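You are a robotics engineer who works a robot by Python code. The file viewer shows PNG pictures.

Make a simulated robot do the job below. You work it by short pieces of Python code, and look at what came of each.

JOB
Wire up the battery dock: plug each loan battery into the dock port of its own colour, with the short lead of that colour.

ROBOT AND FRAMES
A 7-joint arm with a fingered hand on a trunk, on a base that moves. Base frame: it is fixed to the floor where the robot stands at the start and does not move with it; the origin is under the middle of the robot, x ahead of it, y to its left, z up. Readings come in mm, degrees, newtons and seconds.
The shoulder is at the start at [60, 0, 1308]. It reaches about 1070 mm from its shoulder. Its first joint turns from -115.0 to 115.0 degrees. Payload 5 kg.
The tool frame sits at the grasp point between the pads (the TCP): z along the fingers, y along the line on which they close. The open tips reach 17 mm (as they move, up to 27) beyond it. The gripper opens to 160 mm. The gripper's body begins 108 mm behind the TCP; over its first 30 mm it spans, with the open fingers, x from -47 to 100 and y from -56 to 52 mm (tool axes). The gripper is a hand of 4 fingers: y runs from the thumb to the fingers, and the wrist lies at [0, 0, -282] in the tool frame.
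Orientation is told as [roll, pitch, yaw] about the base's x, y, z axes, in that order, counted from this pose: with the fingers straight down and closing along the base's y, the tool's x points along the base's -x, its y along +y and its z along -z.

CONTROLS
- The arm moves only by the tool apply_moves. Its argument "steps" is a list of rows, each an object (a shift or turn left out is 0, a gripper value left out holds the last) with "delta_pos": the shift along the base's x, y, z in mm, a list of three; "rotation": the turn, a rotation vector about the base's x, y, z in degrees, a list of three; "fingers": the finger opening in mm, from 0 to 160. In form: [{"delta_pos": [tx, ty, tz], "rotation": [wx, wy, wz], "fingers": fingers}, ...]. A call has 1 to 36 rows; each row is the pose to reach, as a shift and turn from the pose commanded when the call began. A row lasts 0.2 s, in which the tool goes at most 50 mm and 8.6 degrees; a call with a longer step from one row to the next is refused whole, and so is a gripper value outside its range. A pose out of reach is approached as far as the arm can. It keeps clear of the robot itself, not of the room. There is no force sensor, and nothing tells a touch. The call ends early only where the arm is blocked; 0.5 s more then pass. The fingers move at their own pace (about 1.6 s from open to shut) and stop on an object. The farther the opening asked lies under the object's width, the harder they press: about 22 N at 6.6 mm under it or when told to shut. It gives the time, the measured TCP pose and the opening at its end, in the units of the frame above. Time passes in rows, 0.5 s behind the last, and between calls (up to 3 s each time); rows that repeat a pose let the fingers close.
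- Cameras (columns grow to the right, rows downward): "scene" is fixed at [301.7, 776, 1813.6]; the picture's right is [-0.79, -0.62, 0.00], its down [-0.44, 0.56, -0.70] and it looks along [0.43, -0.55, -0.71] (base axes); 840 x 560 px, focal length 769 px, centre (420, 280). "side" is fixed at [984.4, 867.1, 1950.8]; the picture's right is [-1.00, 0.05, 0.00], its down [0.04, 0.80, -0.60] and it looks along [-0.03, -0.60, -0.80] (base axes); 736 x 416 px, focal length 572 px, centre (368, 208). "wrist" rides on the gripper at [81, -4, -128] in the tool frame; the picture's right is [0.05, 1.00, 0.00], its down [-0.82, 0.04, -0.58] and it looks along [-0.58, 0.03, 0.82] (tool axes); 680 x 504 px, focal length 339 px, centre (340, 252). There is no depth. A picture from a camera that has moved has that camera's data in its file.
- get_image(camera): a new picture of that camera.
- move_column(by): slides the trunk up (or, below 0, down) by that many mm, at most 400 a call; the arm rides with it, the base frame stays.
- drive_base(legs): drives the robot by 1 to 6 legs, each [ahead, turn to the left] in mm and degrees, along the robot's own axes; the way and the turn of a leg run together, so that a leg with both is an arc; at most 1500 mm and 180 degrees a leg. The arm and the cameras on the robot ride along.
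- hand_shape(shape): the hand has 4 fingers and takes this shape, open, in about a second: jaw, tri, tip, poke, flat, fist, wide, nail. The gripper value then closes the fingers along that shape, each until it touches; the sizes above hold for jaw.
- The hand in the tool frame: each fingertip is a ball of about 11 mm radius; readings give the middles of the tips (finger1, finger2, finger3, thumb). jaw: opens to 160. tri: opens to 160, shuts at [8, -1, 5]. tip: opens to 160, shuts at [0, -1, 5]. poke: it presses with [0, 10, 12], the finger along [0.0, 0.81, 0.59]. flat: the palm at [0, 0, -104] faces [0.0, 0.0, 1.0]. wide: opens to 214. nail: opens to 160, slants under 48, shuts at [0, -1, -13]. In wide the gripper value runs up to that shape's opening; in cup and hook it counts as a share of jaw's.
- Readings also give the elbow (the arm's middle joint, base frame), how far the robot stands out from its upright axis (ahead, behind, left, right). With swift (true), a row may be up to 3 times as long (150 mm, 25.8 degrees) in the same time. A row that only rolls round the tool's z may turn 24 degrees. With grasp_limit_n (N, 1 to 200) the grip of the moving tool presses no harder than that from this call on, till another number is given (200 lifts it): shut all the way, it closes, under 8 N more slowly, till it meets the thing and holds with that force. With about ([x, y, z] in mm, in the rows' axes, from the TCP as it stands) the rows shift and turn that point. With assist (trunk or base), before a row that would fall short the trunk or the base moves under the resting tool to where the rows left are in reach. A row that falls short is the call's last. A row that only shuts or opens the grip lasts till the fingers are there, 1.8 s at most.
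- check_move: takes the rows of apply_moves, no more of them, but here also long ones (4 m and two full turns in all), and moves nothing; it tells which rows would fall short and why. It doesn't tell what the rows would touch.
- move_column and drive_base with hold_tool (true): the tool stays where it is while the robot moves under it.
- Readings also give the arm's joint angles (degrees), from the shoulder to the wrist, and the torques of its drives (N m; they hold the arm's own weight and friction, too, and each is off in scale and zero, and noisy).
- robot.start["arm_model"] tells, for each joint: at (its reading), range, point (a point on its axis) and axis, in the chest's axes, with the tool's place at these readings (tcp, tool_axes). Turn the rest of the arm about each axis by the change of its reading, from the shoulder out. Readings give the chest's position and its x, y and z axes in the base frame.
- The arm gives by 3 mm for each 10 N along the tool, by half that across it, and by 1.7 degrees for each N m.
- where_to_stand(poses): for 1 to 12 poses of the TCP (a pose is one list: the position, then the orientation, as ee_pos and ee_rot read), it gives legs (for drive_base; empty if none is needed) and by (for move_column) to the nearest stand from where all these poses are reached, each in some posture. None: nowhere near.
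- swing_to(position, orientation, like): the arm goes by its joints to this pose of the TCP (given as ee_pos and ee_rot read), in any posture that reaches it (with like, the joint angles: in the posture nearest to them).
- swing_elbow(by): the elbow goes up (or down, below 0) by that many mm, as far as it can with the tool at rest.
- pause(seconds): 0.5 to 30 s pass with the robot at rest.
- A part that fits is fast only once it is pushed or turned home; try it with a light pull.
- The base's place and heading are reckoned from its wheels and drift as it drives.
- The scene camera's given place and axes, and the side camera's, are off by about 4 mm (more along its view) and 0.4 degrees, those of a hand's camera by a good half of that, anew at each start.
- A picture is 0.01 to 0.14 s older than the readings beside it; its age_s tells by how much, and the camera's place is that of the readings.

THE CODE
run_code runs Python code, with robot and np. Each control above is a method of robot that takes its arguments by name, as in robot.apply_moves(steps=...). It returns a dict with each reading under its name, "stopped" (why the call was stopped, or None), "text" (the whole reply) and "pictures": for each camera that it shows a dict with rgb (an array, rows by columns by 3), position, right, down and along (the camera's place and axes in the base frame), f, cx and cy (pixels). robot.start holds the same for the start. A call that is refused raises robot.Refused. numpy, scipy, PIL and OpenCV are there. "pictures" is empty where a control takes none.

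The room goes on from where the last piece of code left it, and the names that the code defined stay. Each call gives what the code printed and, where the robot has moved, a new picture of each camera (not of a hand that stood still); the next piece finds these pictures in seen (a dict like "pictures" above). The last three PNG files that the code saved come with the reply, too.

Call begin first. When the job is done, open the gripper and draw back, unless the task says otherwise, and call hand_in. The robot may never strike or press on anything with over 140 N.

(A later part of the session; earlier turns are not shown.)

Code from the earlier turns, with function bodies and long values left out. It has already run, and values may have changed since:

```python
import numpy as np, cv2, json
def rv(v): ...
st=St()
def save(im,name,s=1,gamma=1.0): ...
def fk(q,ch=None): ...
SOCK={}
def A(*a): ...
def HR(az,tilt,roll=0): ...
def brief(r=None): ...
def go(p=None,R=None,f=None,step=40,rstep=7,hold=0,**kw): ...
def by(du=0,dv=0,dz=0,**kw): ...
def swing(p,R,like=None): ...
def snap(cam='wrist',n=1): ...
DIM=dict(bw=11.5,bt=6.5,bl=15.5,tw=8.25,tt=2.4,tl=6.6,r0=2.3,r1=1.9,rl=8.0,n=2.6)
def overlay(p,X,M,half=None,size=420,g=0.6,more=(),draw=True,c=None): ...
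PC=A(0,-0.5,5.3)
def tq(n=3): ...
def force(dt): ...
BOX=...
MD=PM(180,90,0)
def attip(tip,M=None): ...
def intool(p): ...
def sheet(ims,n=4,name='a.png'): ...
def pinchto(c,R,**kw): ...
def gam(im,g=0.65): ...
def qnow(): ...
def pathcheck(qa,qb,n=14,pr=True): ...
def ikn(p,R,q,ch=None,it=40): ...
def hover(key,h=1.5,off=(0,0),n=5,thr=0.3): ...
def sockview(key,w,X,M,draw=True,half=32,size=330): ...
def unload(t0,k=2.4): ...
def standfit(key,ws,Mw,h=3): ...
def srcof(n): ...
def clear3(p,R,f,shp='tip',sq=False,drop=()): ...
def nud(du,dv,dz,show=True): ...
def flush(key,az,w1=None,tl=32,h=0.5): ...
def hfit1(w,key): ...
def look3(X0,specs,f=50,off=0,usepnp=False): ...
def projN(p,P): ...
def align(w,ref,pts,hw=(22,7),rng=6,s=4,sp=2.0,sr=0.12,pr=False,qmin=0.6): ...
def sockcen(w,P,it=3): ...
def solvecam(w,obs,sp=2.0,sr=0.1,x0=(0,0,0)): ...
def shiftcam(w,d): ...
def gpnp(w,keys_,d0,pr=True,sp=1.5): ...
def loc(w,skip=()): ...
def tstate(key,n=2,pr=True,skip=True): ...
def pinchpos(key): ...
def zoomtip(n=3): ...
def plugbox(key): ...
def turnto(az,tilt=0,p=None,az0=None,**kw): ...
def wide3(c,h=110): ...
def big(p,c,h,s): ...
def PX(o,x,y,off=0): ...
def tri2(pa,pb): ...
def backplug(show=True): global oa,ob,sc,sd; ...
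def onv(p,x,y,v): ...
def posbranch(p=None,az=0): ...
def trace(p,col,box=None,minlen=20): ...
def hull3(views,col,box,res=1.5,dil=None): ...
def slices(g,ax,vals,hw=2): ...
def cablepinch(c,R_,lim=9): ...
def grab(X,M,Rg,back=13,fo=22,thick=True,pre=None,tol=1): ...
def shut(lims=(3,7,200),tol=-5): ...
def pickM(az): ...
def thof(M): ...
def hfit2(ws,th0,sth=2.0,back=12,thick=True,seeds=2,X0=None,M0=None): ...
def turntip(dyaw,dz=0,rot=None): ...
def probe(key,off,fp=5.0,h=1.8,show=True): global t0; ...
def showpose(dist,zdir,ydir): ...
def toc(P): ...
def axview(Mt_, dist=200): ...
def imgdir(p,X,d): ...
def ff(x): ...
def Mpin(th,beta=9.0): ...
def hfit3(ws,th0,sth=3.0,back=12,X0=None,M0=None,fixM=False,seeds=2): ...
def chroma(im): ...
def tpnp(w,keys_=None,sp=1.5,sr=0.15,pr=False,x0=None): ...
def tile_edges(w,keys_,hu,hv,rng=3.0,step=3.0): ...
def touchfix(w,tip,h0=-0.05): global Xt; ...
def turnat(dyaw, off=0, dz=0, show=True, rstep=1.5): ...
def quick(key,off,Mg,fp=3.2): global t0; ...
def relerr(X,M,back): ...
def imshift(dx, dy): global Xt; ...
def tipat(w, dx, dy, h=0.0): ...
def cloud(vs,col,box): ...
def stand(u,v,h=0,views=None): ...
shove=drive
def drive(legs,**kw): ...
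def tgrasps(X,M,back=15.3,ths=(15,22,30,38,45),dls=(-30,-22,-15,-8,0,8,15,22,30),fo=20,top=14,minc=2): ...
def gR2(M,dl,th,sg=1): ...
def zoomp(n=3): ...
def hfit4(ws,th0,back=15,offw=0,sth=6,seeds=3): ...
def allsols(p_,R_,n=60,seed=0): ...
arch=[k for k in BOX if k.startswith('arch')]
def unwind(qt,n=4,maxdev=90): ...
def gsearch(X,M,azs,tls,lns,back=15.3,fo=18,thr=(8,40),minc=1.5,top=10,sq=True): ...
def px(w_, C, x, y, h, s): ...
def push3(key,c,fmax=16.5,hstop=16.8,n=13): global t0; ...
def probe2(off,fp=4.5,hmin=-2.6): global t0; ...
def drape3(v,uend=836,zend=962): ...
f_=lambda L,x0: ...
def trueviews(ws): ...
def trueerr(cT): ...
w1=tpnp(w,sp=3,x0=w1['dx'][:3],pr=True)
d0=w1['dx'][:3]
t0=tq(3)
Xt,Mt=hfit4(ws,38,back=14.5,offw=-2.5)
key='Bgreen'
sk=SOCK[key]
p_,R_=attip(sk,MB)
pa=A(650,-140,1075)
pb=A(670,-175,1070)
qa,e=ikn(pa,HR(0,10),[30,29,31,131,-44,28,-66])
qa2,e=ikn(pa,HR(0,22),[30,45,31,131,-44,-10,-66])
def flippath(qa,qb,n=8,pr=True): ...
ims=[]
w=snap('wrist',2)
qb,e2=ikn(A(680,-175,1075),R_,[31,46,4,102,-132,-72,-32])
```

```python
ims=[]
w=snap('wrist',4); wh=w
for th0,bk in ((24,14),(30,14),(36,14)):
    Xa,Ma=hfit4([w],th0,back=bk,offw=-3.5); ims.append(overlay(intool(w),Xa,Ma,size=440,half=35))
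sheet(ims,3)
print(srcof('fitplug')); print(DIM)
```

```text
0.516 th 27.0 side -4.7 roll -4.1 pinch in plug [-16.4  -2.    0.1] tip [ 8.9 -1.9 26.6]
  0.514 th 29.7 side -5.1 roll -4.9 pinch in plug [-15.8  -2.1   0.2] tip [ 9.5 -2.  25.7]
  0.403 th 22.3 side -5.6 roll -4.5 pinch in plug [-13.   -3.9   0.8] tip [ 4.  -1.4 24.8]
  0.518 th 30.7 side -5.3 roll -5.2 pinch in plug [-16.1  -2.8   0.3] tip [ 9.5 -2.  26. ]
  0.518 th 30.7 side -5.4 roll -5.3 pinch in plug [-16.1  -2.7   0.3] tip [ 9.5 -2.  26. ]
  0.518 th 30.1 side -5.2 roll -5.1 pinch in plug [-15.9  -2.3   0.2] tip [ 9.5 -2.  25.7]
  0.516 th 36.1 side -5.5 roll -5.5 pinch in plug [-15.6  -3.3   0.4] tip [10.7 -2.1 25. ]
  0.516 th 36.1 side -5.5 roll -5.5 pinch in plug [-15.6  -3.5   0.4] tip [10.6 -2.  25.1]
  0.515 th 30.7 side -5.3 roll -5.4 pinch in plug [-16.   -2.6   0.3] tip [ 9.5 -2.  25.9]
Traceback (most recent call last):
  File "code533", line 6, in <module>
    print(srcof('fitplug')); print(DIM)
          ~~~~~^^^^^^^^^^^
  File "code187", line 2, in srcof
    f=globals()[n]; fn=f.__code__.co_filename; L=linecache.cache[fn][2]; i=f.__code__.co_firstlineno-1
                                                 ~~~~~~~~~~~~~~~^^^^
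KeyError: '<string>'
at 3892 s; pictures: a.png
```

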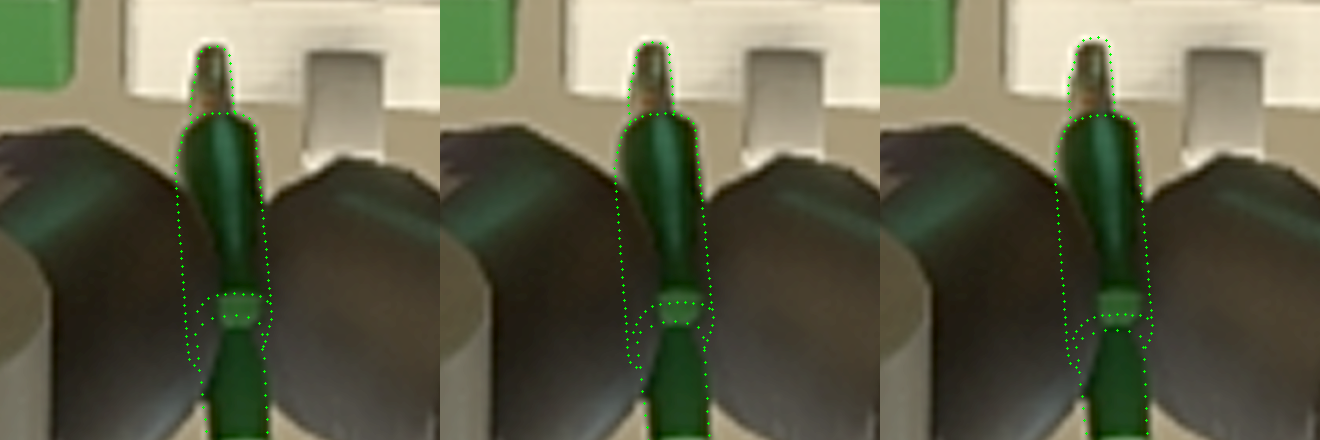

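```python
ims=[]
Xt,Mt=hfit4([wh],23.5,back=16,offw=-2.5,sth=1.5); ims.append(overlay(intool(wh),Xt,Mt,size=440,half=35))
MB=pickM(90); p_,R_=attip(sk,MB)
qb,e2=ikn(A(690,-178,1075),R_,[31,46,4,102,-132,-72,-32]); print(np.round(qb),e2)
fp_=flippath(np.array(qnow(),float),qb,n=7)
q,e=ikn(p_,R_,qb); print('final',np.round(q),e)
for p1,R1,q1 in fp_: swing(p1,R1,like=[float(x) for x in q1])
brief(); w=snap('wrist',3); ims.append(overlay(intool(w),Xt,Mt,size=440,half=35)); sheet(ims,3)
```

```text
0.514 th 24.8 side -4.6 roll -4.3 pinch in plug [-16.   -1.4  -0. ] tip [ 8.5 -1.9 26.3]
  0.514 th 24.7 side -4.6 roll -4.1 pinch in plug [-15.9  -1.1  -0. ] tip [ 8.6 -1.9 26.1]
  0.514 th 24.7 side -4.6 roll -4.1 pinch in plug [-15.9  -1.2  -0. ] tip [ 8.5 -1.9 26.1]
[  23.   41.    0.  104. -138.  -63.  -28.] 1.0509677263657632e-06
[-23.  33. -43. 139. -63. -41. -26.] 0.0 [ 0.42  0.14 -0.89] clear 86 322 dev 2
[-13.  34. -38. 133. -78. -47. -26.] 0.0 [ 0.35  0.26 -0.9 ] clear 81 314 dev 2
[ -3.  35. -32. 126. -91. -53. -26.] 0.0 [ 0.26  0.37 -0.89] clear 78 300 dev 2
[   5.   37.  -24.  119. -103.  -58.  -27.] 0.0 [ 0.16  0.43 -0.89] clear 74 260 dev 1
[  12.   39.  -16.  113. -114.  -61.  -28.] 0.0 [ 0.06  0.47 -0.88] clear 70 226 dev 1
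[  18.   40.   -8.  108. -126.  -62.  -28.] 0.0 [-0.03  0.46 -0.89] clear 67 201 dev 1
[  23.   41.    0.  104. -138.  -63.  -28.] 0.0 [-0.11  0.41 -0.9 ] clear 64 188 dev 1
final [  21.   57.    0.   85. -138.  -66.  -23.] 9.01917531608855e-06
t 3900.2 at [ 690.  -178.7 1074.3] err [ 0.  -0.7 -0.7] rerr [ 0.2  0.1 -0.1] gap 1.2 q [  22   41   -2  104 -136  -63  -29] elb [ 488. -187. 1632.]
at 3901 s; pictures: scene, wrist, side, a.png
```

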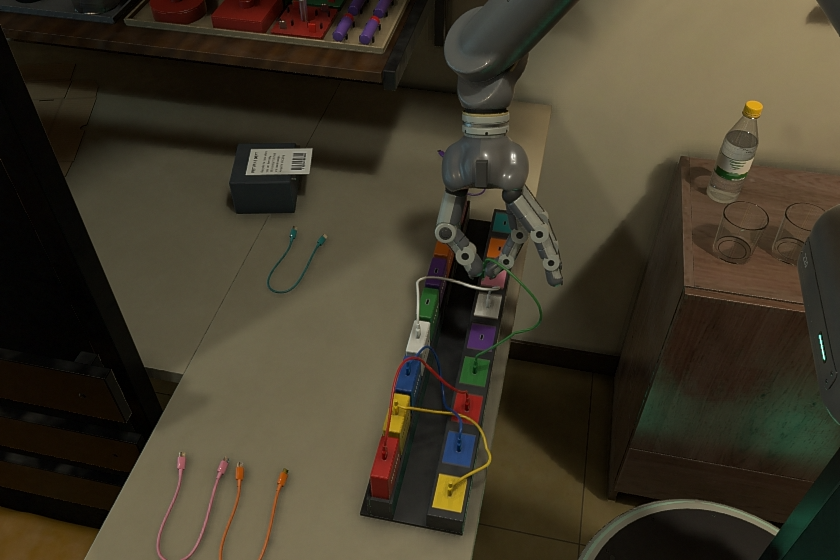

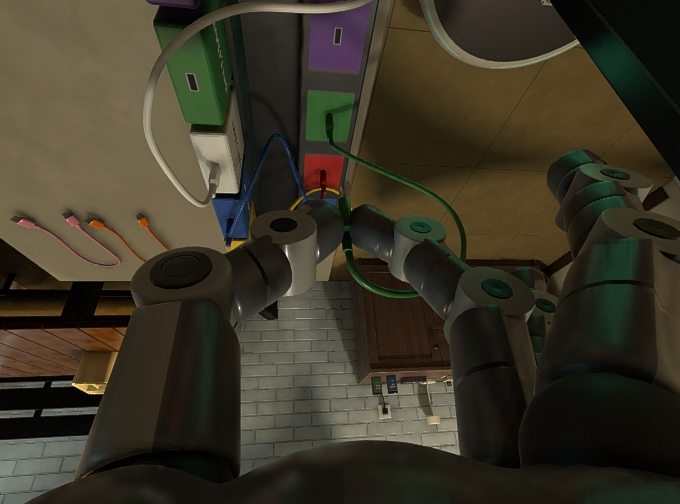

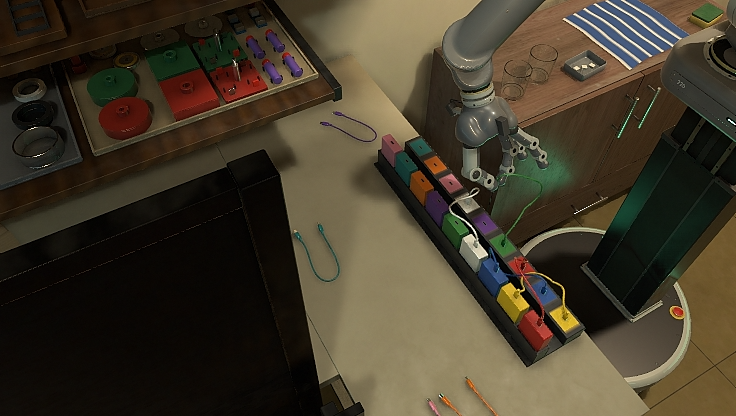

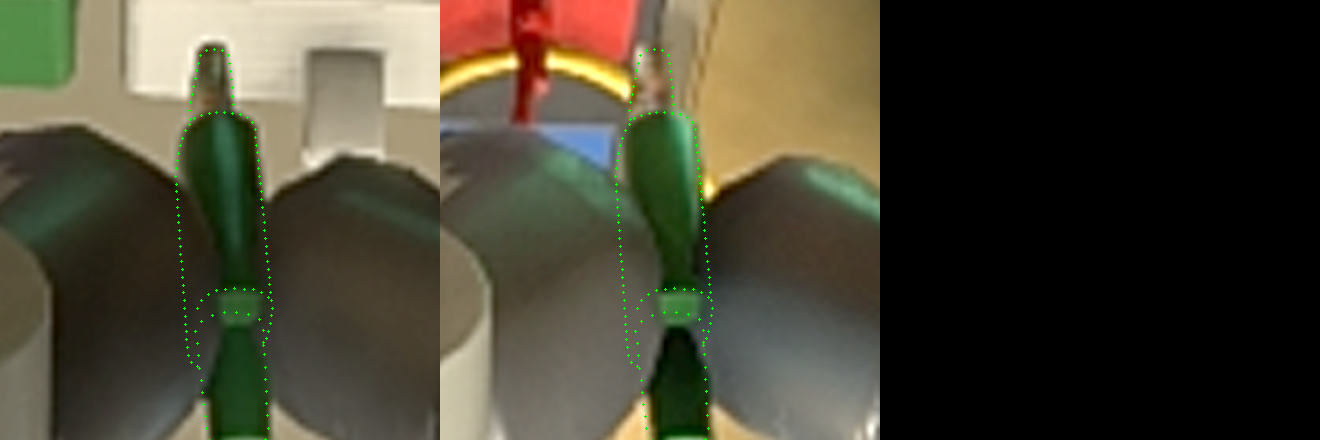

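```python
ims=[]
for tp_ in (A(715,-181.5,1025),A(728,-181.5,996)):
    p_,R_=attip(tp_,MB); print(clear3(p_,R_,0,sq=True)); go(p_,R_,step=12,hold=2,ign=arch)
w=snap('wrist',3); ims.append(gam(w['rgb'])); w1=tpnp(w,sp=3,pr=True); w1=tpnp(w,sp=3,x0=w1['dx'][:3],pr=True); d0=w1['dx'][:3]
t0=tq(3)
p_,R_=attip(A(750,-181.5,992)-d0,MB); go(p_,R_,step=8,hold=2,ign=arch); print(np.round(force(tq(3)-t0),1))
w=snap('wrist',3); ims.append(gam(w['rgb'])); save(np.hstack(ims),'a.png')
```

```text
(29.5, 'th', 'archW5')
(2.4, 'th', 'archW5')
Traceback (most recent call last):
  File "code535", line 3, in <module>
    p_,R_=attip(tp_,MB); print(clear3(p_,R_,0,sq=True)); go(p_,R_,step=12,hold=2,ign=arch)
                                                         ~~^^^^^^^^^^^^^^^^^^^^^^^^^^^^^^^
RuntimeError: would touch (2.4, 'th', 'archW5') at row 2 [ 729. -185. 1024.]
at 3902 s; pictures: scene, wrist, side
```

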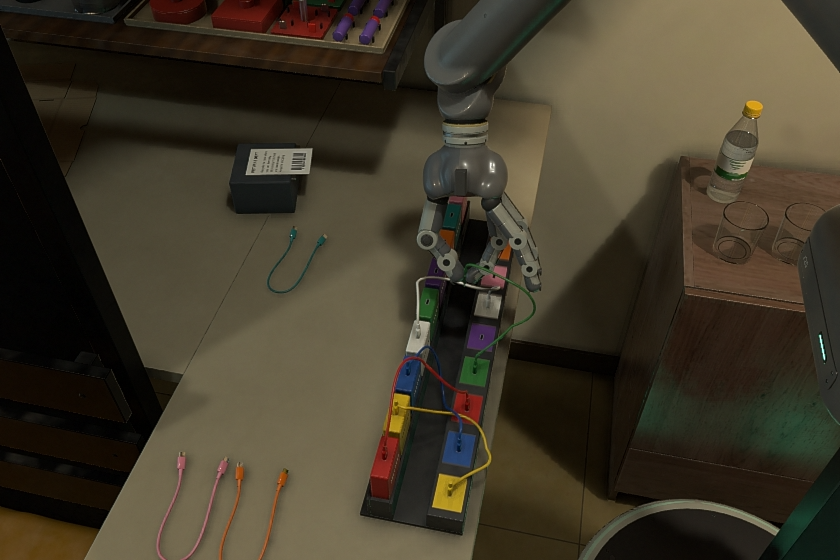

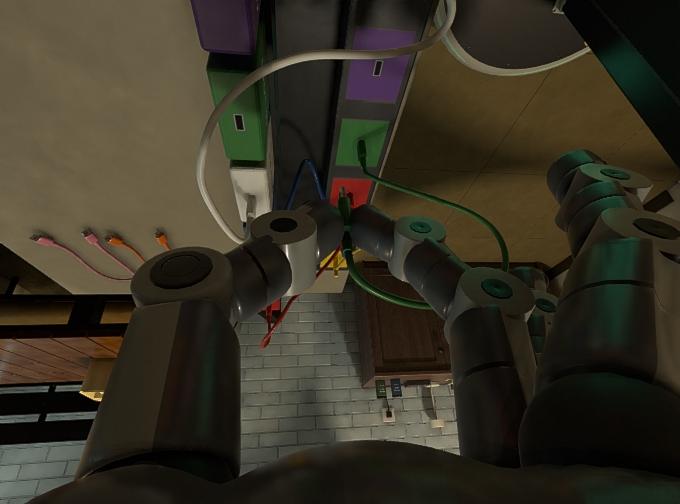

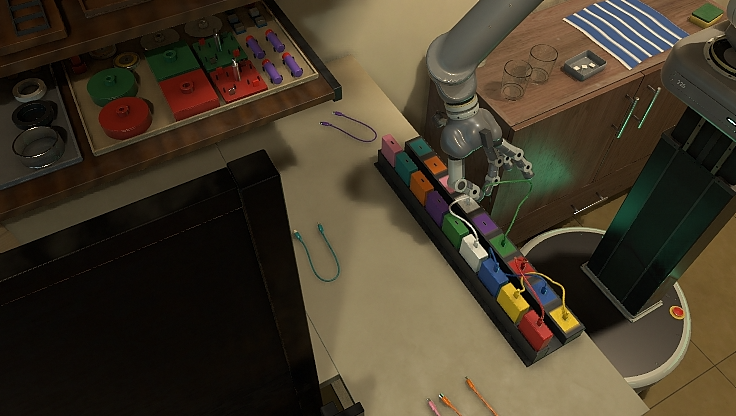

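```python
print(arch)
SV={k:BOX.pop(k) for k in list(BOX) if k.startswith('archW')}
ims=[]
p_,R_=attip(A(728,-181.5,996),MB); go(p_,R_,step=12,hold=2)
w=snap('wrist',3); ims.append(gam(w['rgb'])); w1=tpnp(w,sp=3,pr=True); w1=tpnp(w,sp=3,x0=w1['dx'][:3],pr=True); d0=w1['dx'][:3]
t0=tq(3)
p_,R_=attip(A(750,-181.5,992)-d0,MB); go(p_,R_,step=8,hold=2); print(np.round(force(tq(3)-t0),1))
w=snap('wrist',3); ims.append(gam(w['rgb'])); save(np.hstack(ims),'a.png')
```

```text
['archW0', 'archW1', 'archW2', 'archW3', 'archW4', 'archW5', 'archW6', 'archW7', 'archW8', 'archW9', 'archW10', 'archW11', 'archW12', 'archW13']
tpnp [ 4.38 -0.67 -0.2   0.02  0.05  0.17] 137 rms 0.1
tpnp [ 4.41 -0.69 -0.22  0.02  0.06  0.16] 138 rms 0.09
[-0.2  0.2 -1.2]
at 3906 s; pictures: scene, wrist, side, a.png
```

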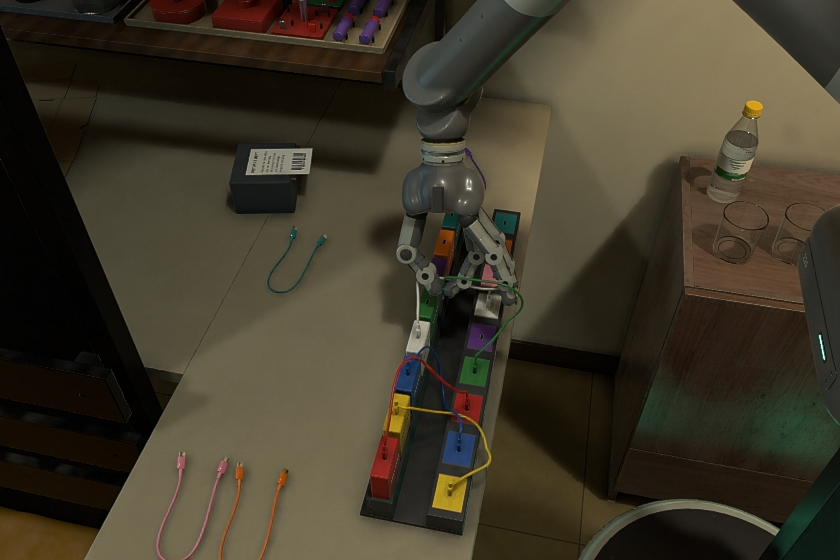

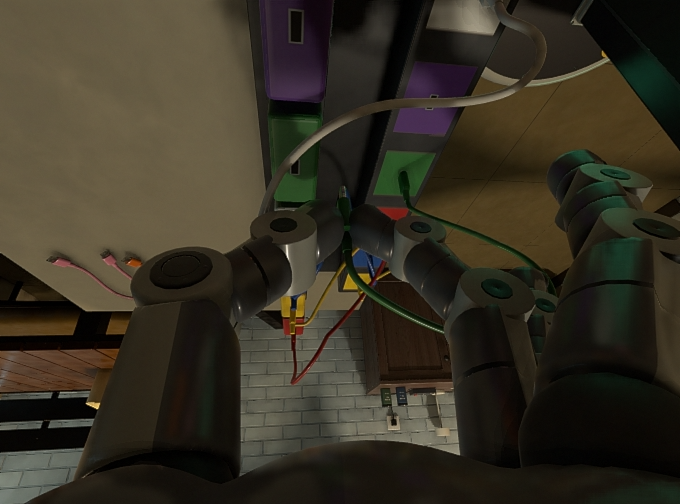

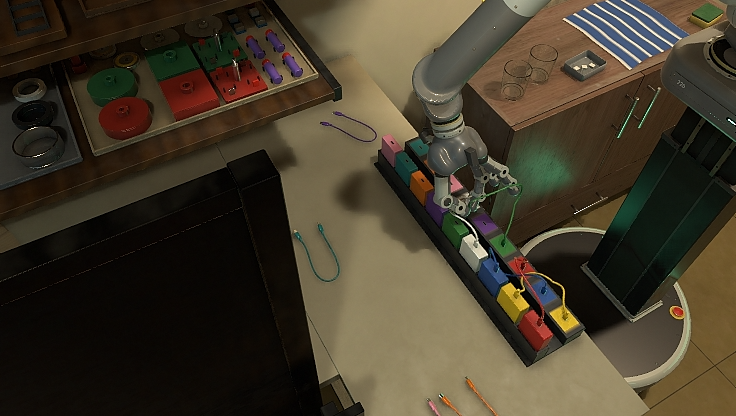

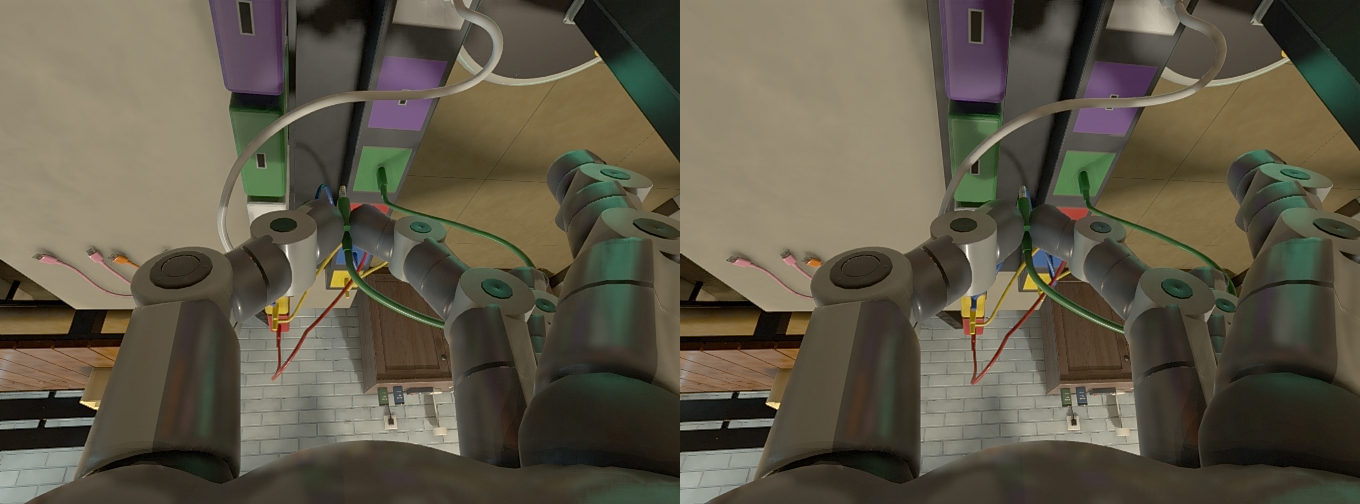

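```python
ims=[]
def LOC(w,skip): return tpnp(w,x0=d0,sp=3)
for tp_ in (A(761,-181.5,988),A(772,-181.5,987)):
    p_,R_=attip(tp_-d0,MB); go(p_,R_,step=6,hold=2,tol=0); print(np.round(force(tq(3)-t0),1))
    w=snap('wrist',3); ims.append(gam(w['rgb']))
save(np.hstack(ims),'b.png'); w,X_,M_,tip=tstate(key); ims=[sockview(key,w,X_,M_,True),sockview(key,w,X_,M_,False)]; sheet(ims,2)
```

```text
[-0.3  0.1 -1.9]
[-0.5  0.3 -2.5]
  tip [-0.27 -0.27  9.13]  lean [-0.2  0. ] yaw 0.1 pinch h 31.8 n 130
at 3910 s; pictures: scene, wrist, side, b.png, a.png
```

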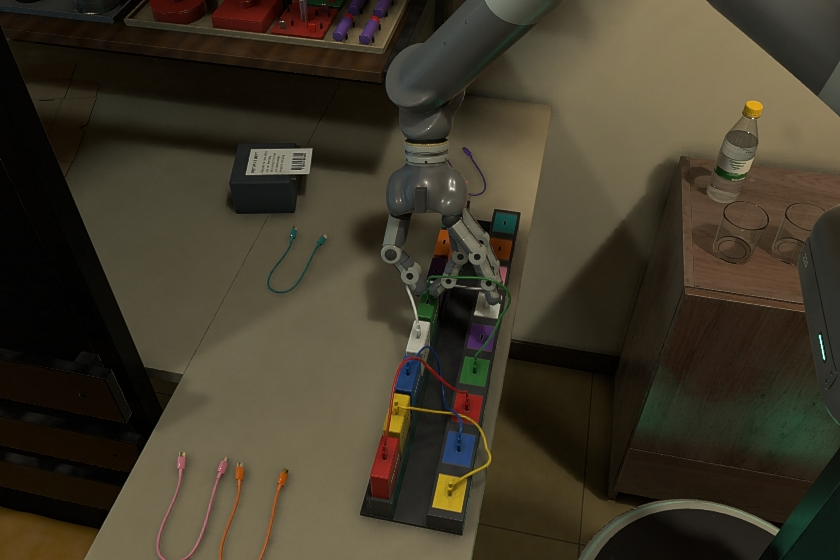

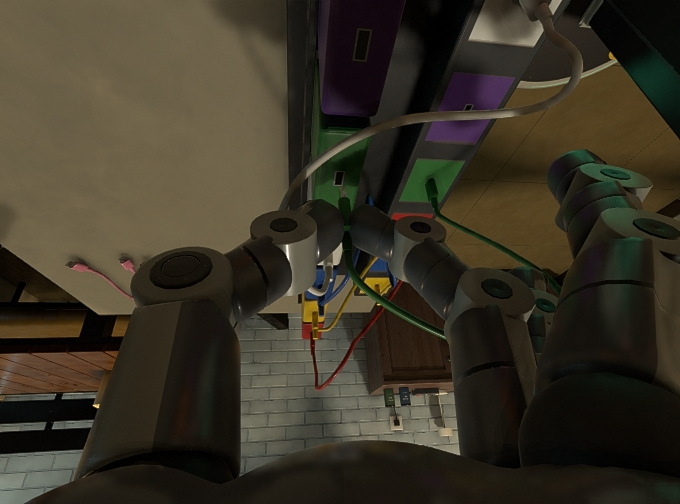

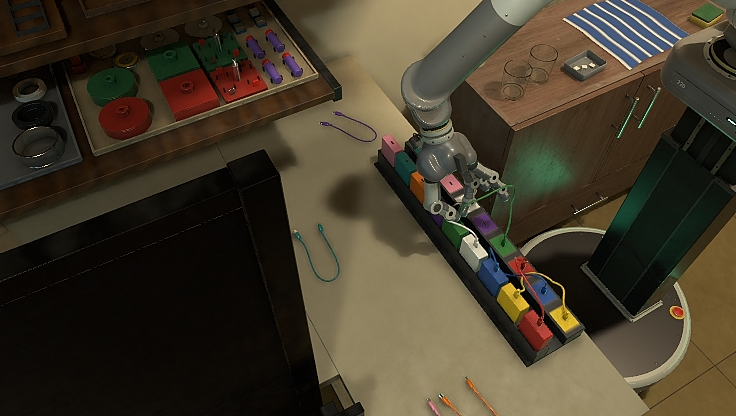

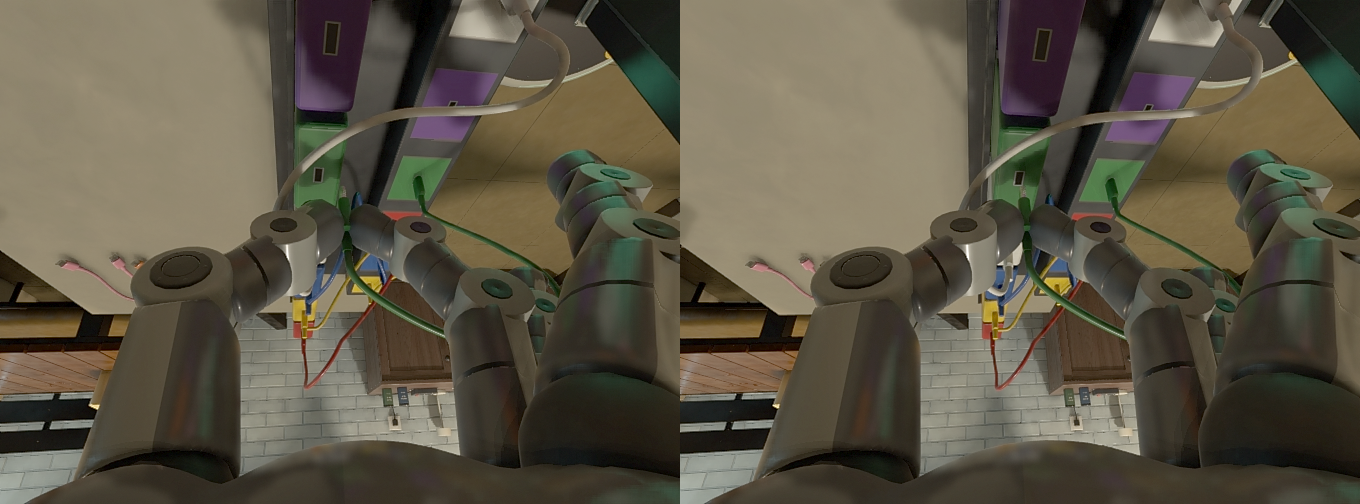

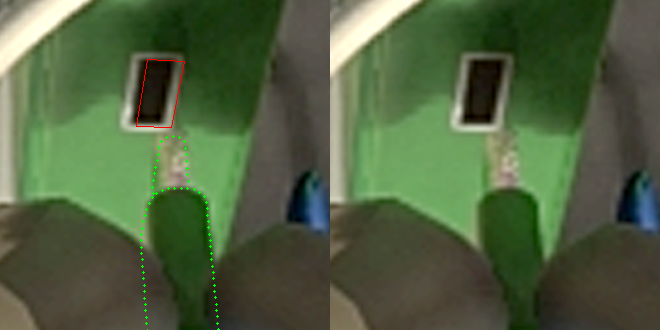

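```python
ims=[]
w,X_,M_,tip=hover(key,h=4.5,off=(0.55,0),n=4); ims.append(sockview(key,w,X_,M_,True))
t0=tq(3)
for i in range(9):
    lat=np.clip((A(0.55,0)-tip[:2])*0.4,-0.3,0.3)
    F,tip=nud(round(lat[0],2),round(lat[1],2),-0.9)
    if F[2]>2.2 or tip[2]<-2.5: break
sheet(ims,4)
```

```text
tip [-0.32 -0.23  9.09]  lean [-0.2  0. ] yaw 0.1 pinch h 31.8 n 130
  tip [ 0.31 -0.66  3.26]  lean [-0.1  0. ] yaw 0.1 pinch h 25.9 n 115
  tip [0.6  0.12 4.85]  lean [-0.2  0. ] yaw 0.1 pinch h 27.5 n 118
cmd -0.02 -0.05 -0.9 F [ 0.  -0.   0.4]  tip [0.64 0.22 5.11]  lean [-0.2  0.1] yaw 0.1 pinch h 27.8 n 119
cmd -0.04 -0.09 -0.9 F [-0.   0.   0.1]  tip [0.65 0.26 3.97]  lean [-0.2  0.1] yaw 0.1 pinch h 26.7 n 117
cmd -0.04 -0.1 -0.9 F [-0.  0. -0.]  tip [0.55 0.19 2.39]  lean [-0.2 -0.1] yaw 0.0 pinch h 25.1 n 115
cmd 0.0 -0.08 -0.9 F [-0.  -0.1  0.2]  tip [0.57 0.17 2.43]  lean [-0.2 -0. ] yaw 0.0 pinch h 25.1 n 116
cmd -0.01 -0.07 -0.9 F [ 0.1 -0.1  0.2]  tip [-0.36 -0.04  1.42]  lean [-0.2 -0. ] yaw 0.1 pinch h 24.1 n 115
cmd 0.3 0.02 -0.9 F [0.2 0.1 0.2]  tip [-0.33  0.01  0.39]  lean [-0.2  0. ] yaw 0.1 pinch h 23.1 n 114
cmd 0.3 -0.0 -0.9 F [-0.4  0.1  0.9]  tip [ 0.63  0.15 -0.41]  lean [-0.2  0. ] yaw 0.1 pinch h 22.3 n 114
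cmd -0.03 -0.06 -0.9 F [-0.4  0.   1.2]  tip [ 0.66  0.16 -0.43]  lean [-0.2  0. ] yaw 0.1 pinch h 22.3 n 115
cmd -0.04 -0.06 -0.9 F [-0.5  0.8  3.5]  tip [ 0.62 -0.49 -1.45]  lean [-0.2 -0.1] yaw 0.1 pinch h 21.2 n 113
at 3928 s; pictures: scene, wrist, side, a.png
```

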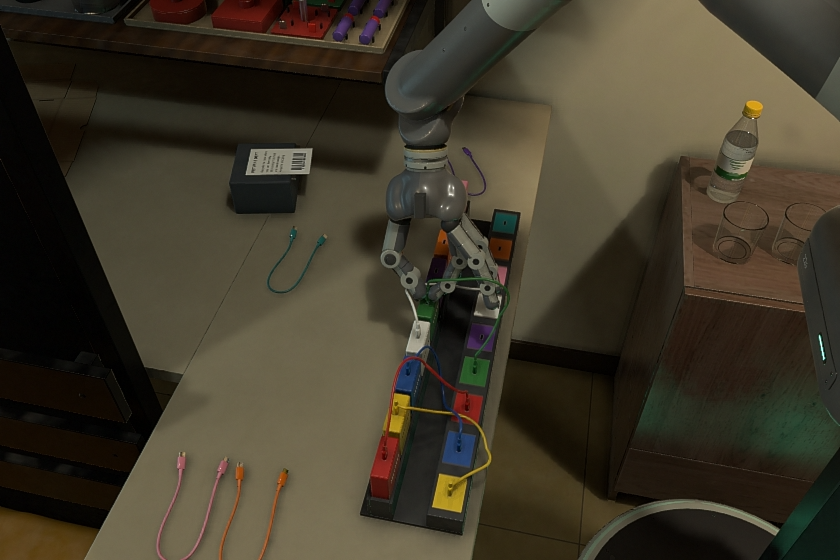

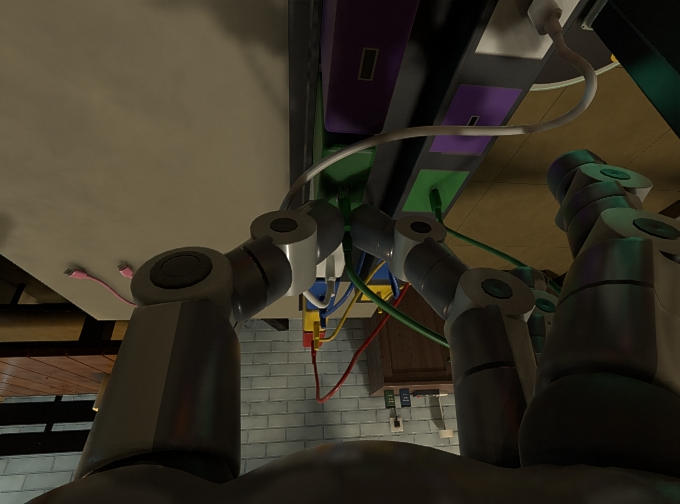

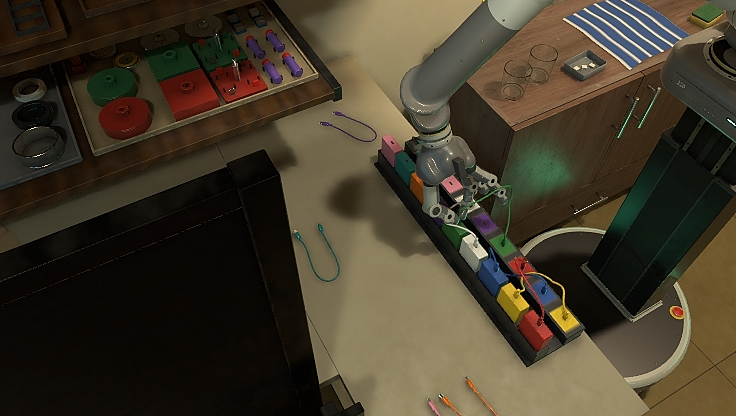

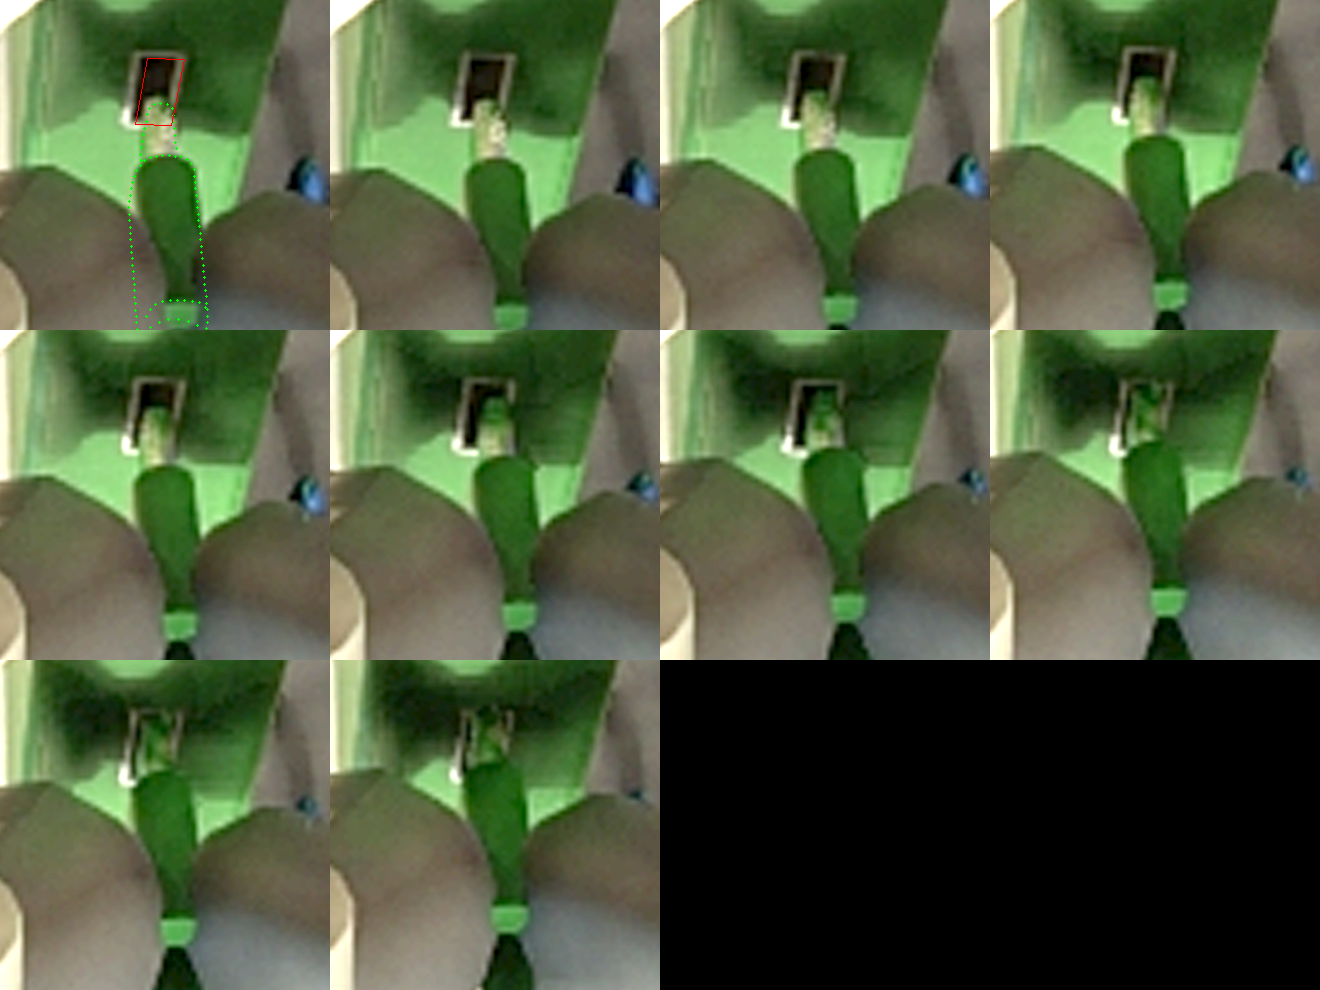

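```python
ims=[]
by(0,0,5.5,tol=-10,hold=2); w,X_,M_,tip=tstate(key); touchfix(w,A(0,0,-0.7))
w,X_,M_,tip=hover(key,h=1.6,off=(0.55,0.2),n=5); ims.append(sockview(key,w,X_,M_,True))
t0=tq(3)
for i in range(7):
    lat=np.clip((A(0.55,0.2)-tip[:2])*0.4,-0.3,0.3)
    F,tip=nud(round(lat[0],2),round(lat[1],2),-0.9)
    if F[2]>4.5 or tip[2]<-2.5: break
sheet(ims,4)
```

```text
tip [ 0.65 -0.61  2.46]  lean [-0.2  0. ] yaw 0.1 pinch h 25.1 n 115
rayshift -1.02 pinch in plug [-15.4  -0.6  -0.1]
  tip [ 0.78 -1.4   3.11]  lean [-0.2  0. ] yaw 0.1 pinch h 25.2 n 115
  tip [0.63 0.43 1.54]  lean [-0.1 -0. ] yaw 0.1 pinch h 23.6 n 116
cmd -0.03 -0.09 -0.9 F [-0.1 -0.3  0.6]  tip [0.73 0.4  0.89]  lean [-0.2  0. ] yaw 0.2 pinch h 22.9 n 115
cmd -0.07 -0.08 -0.9 F [-0.  -0.2  0.5]  tip [0.71 0.39 0.88]  lean [-0.2  0. ] yaw 0.1 pinch h 22.9 n 115
cmd -0.06 -0.07 -0.9 F [-0.1  0.   2. ]  tip [ 0.5   0.4  -0.44]  lean [-0.2 -0. ] yaw 0.1 pinch h 21.6 n 115
cmd 0.02 -0.08 -0.9 F [-0.1 -0.1  2.9]  tip [ 0.5   0.25 -0.79]  lean [-0.2 -0. ] yaw 0.1 pinch h 21.2 n 114
cmd 0.02 -0.02 -0.9 F [-0.2  0.2  4.2]  tip [ 0.54  0.4  -1.56]  lean [-0.2  0. ] yaw 0.2 pinch h 20.5 n 113
cmd 0.0 -0.08 -0.9 F [-0.2  0.5  5.6]  tip [ 0.64  0.4  -1.69]  lean [-0.2 -0. ] yaw 0.2 pinch h 20.3 n 113
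at 3941 s; pictures: scene, wrist, side, a.png
```

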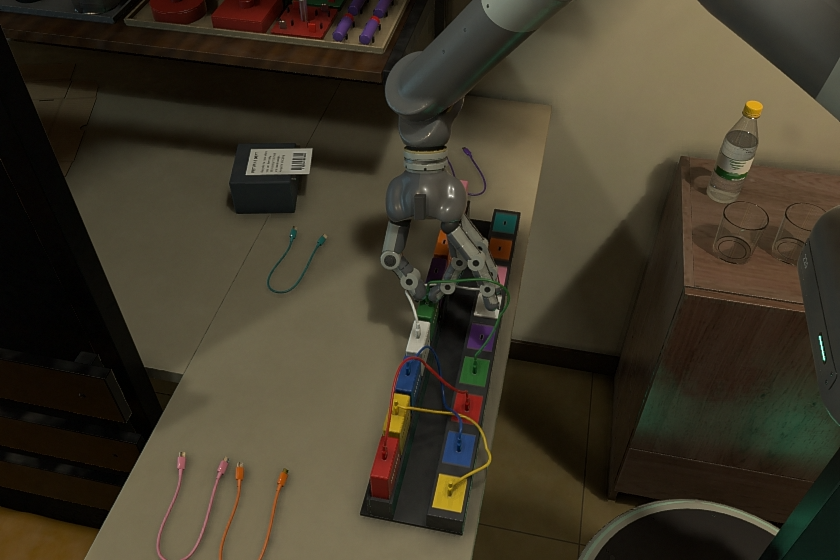

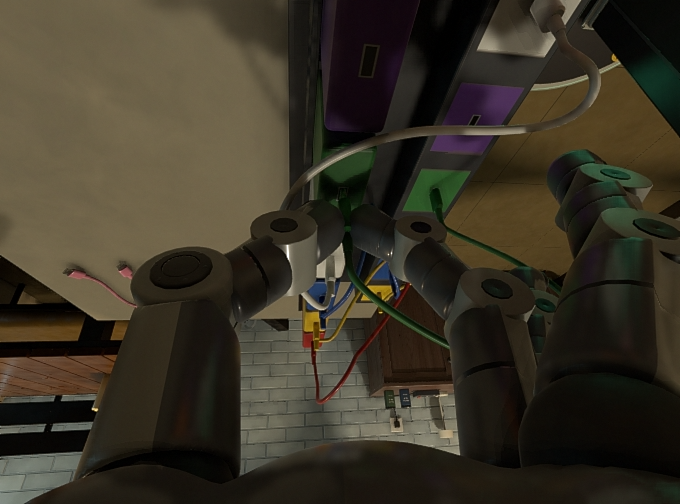

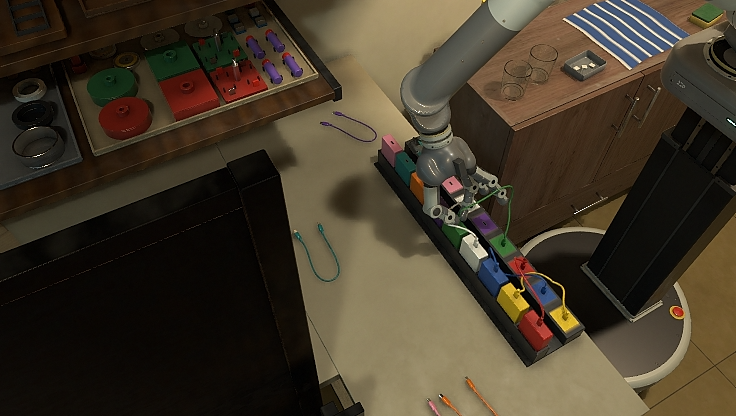

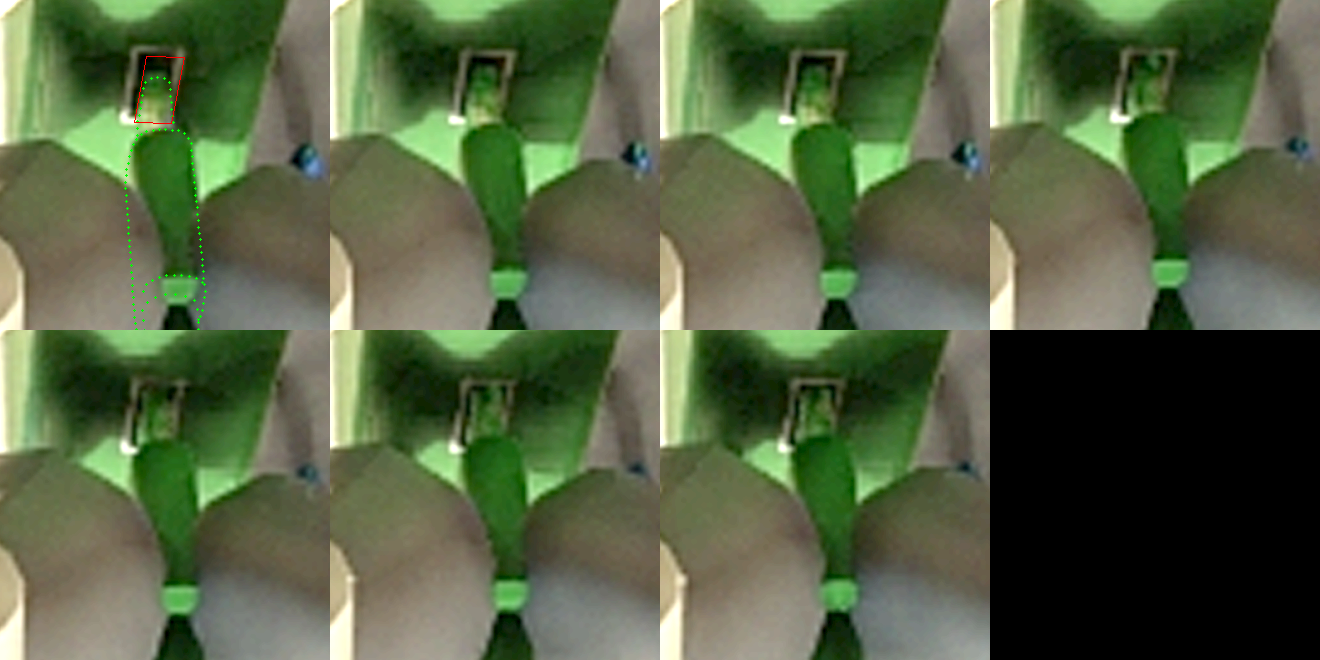

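```python
ims=[]
for i in range(4):
    lat=np.clip((A(0.55,0.2)-tip[:2])*0.4,-0.3,0.3)
    F,tip=nud(round(lat[0],2),round(lat[1],2),-1.0); print(st.r['finger_gap'])
    if F[2]>10: break
sheet(ims,4)
```

```text
cmd -0.04 -0.08 -1.0 F [-0.5  0.4  6.8]  tip [ 0.67  0.35 -2.38]  lean [-0.2 -0. ] yaw 0.2 pinch h 19.7 n 114
1.3
cmd -0.05 -0.06 -1.0 F [-0.6  0.5  7.8]  tip [ 0.77  0.3  -2.67]  lean [-0.2 -0. ] yaw 0.2 pinch h 19.4 n 114
1.5
cmd -0.09 -0.04 -1.0 F [0.4 0.5 8.2]  tip [ 0.34  0.08 -3.49]  lean [-0.3 -0. ] yaw 0.2 pinch h 18.5 n 112
1.4
cmd 0.08 0.05 -1.0 F [-0.6  0.7 10.3]  tip [ 0.59  0.   -4.07]  lean [-0.3 -0.1] yaw 0.2 pinch h 18.0 n 111
1.5
at 3948 s; pictures: scene, wrist, side, a.png
```

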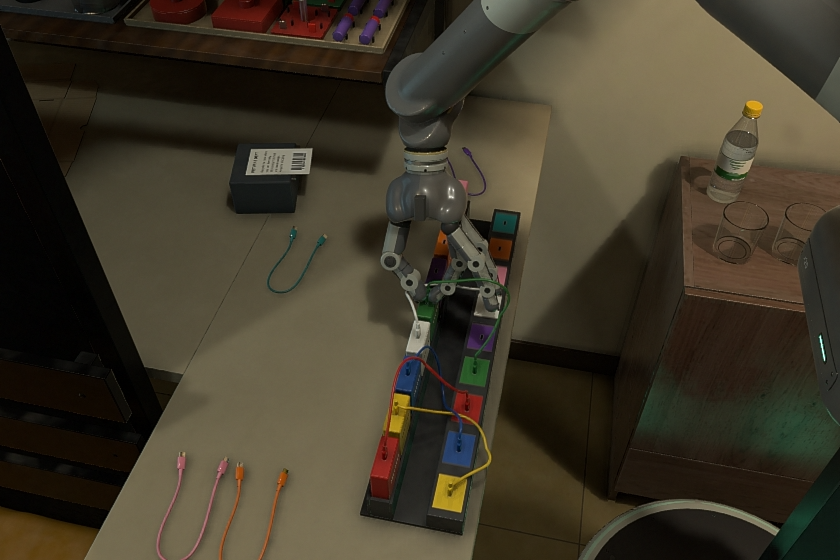

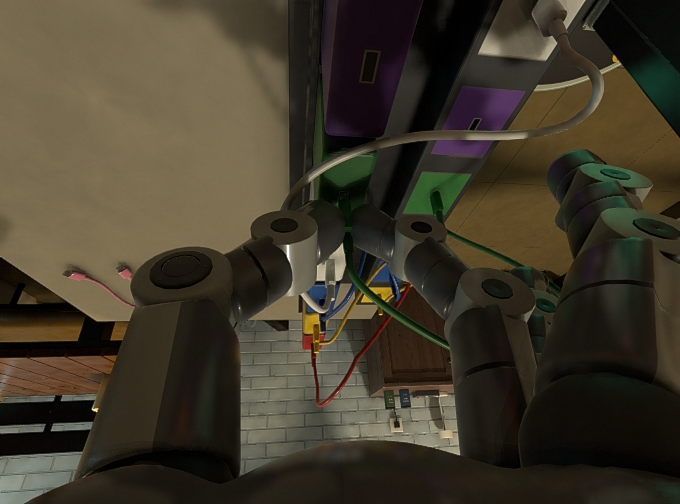

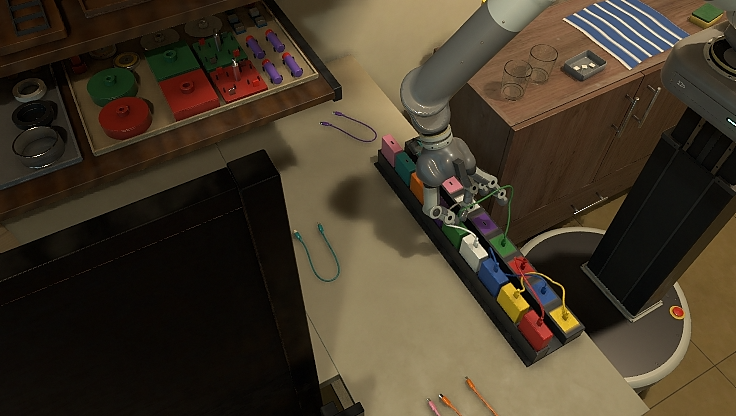

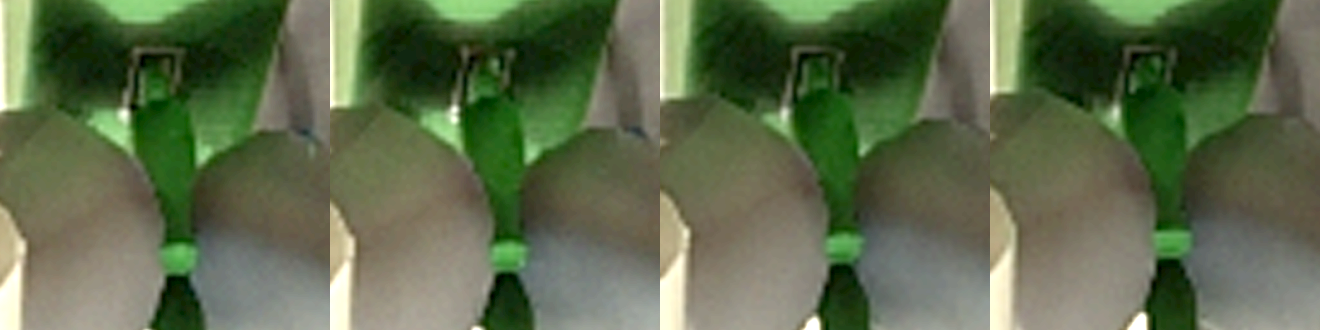

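```python
ims=[]
tip=shove(tip,n=4,fmax=13,hmin=-5.4,tgt=(0.55,0.1)); sheet(ims,4)
sv=None
for tl in (16,22,26):
    R2=rv([0,0,0])@HR(92,tl); print(tl,clear3(sk+A(0,0,18)-R2@PC,R2,0,sq=True))
```

```text
cmd -0.02 0.04 -1.0 F [-1.   0.8 11.7]  tip [ 0.91 -0.04 -4.55]  lean [-0.3 -0. ] yaw 0.3 pinch h 17.5 n 112
cmd -0.15 0.06 -1.0 F [-1.1  0.9 12.6]  tip [ 0.97 -0.1  -4.96]  lean [-0.3 -0. ] yaw 0.2 pinch h 17.1 n 112
cmd -0.17 0.08 -1.0 F [ 0.6  0.2 12.7]  tip [ 0.79  0.21 -4.91]  lean [-0.4  0. ] yaw 0.2 pinch h 17.1 n 112
cmd -0.09 -0.05 -1.0 F [ 1.4 -0.2 11.4]  tip [ 0.56  0.13 -6.99]  lean [-0.4 -0.1] yaw 0.2 pinch h 15.1 n 112
16 (0.6, 'f2nail', 'bats')
22 (0.7, 'f2nail', 'bats')
26 (0.8, 'f2nail', 'bats')
at 3955 s; pictures: scene, wrist, side, a.png
```

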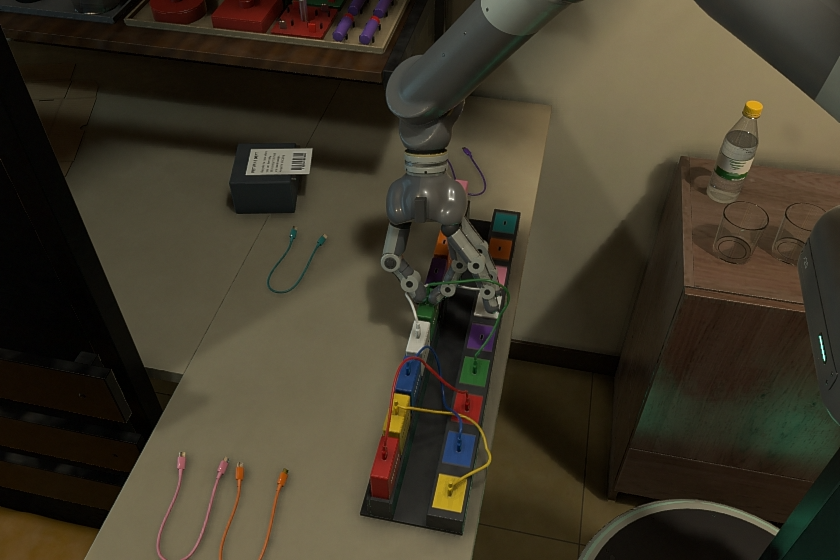

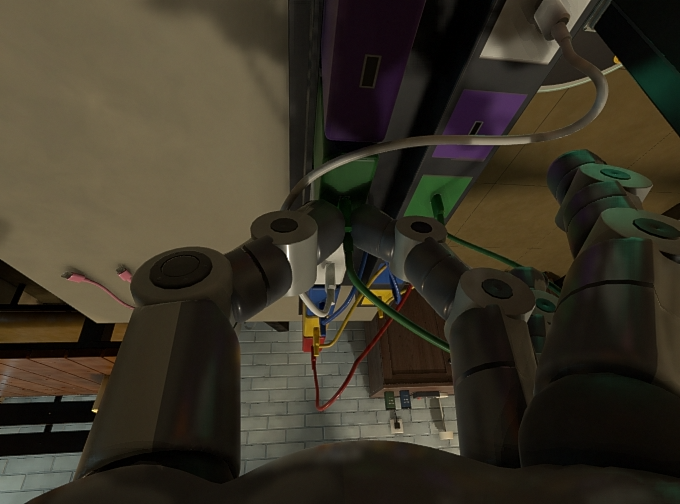

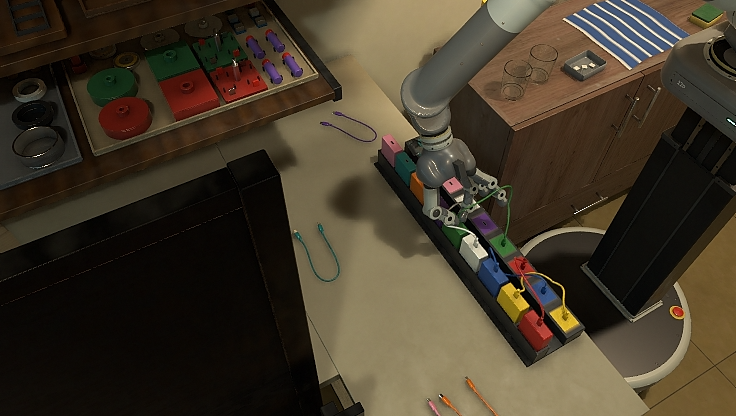

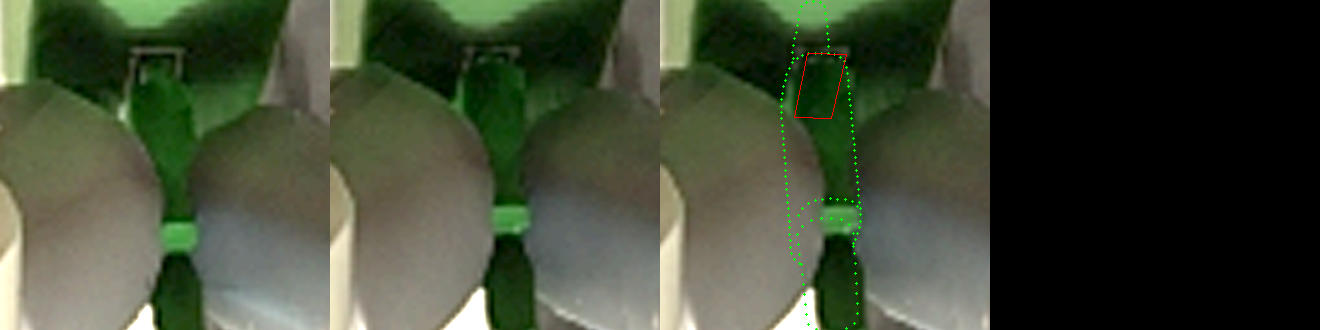

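```python
ims=[]
unload(t0); go(f=14,hold=3,tol=-15); by(0,0,5,tol=-15,hold=1)
pinchto(sk+A(0.5,0,24)-d0, HR(91,22),hold=2,tol=-5)
w=loc(snap('wrist',3),(key,)); ims.append(sockview(key,w,SOCK[key],MD,False,half=40))
X1,M1=standfit(key,[w],pickM(90),h=1.5); sheet(ims,4)
```

```text
unloaded F [ 0.3 -0.1  1.2]
stand 0.58 X [ 0.1 -0.1  2.7] lean [-0.  -3.4] yaw 10.3
at 3961 s; pictures: scene, wrist, side, a.png
```

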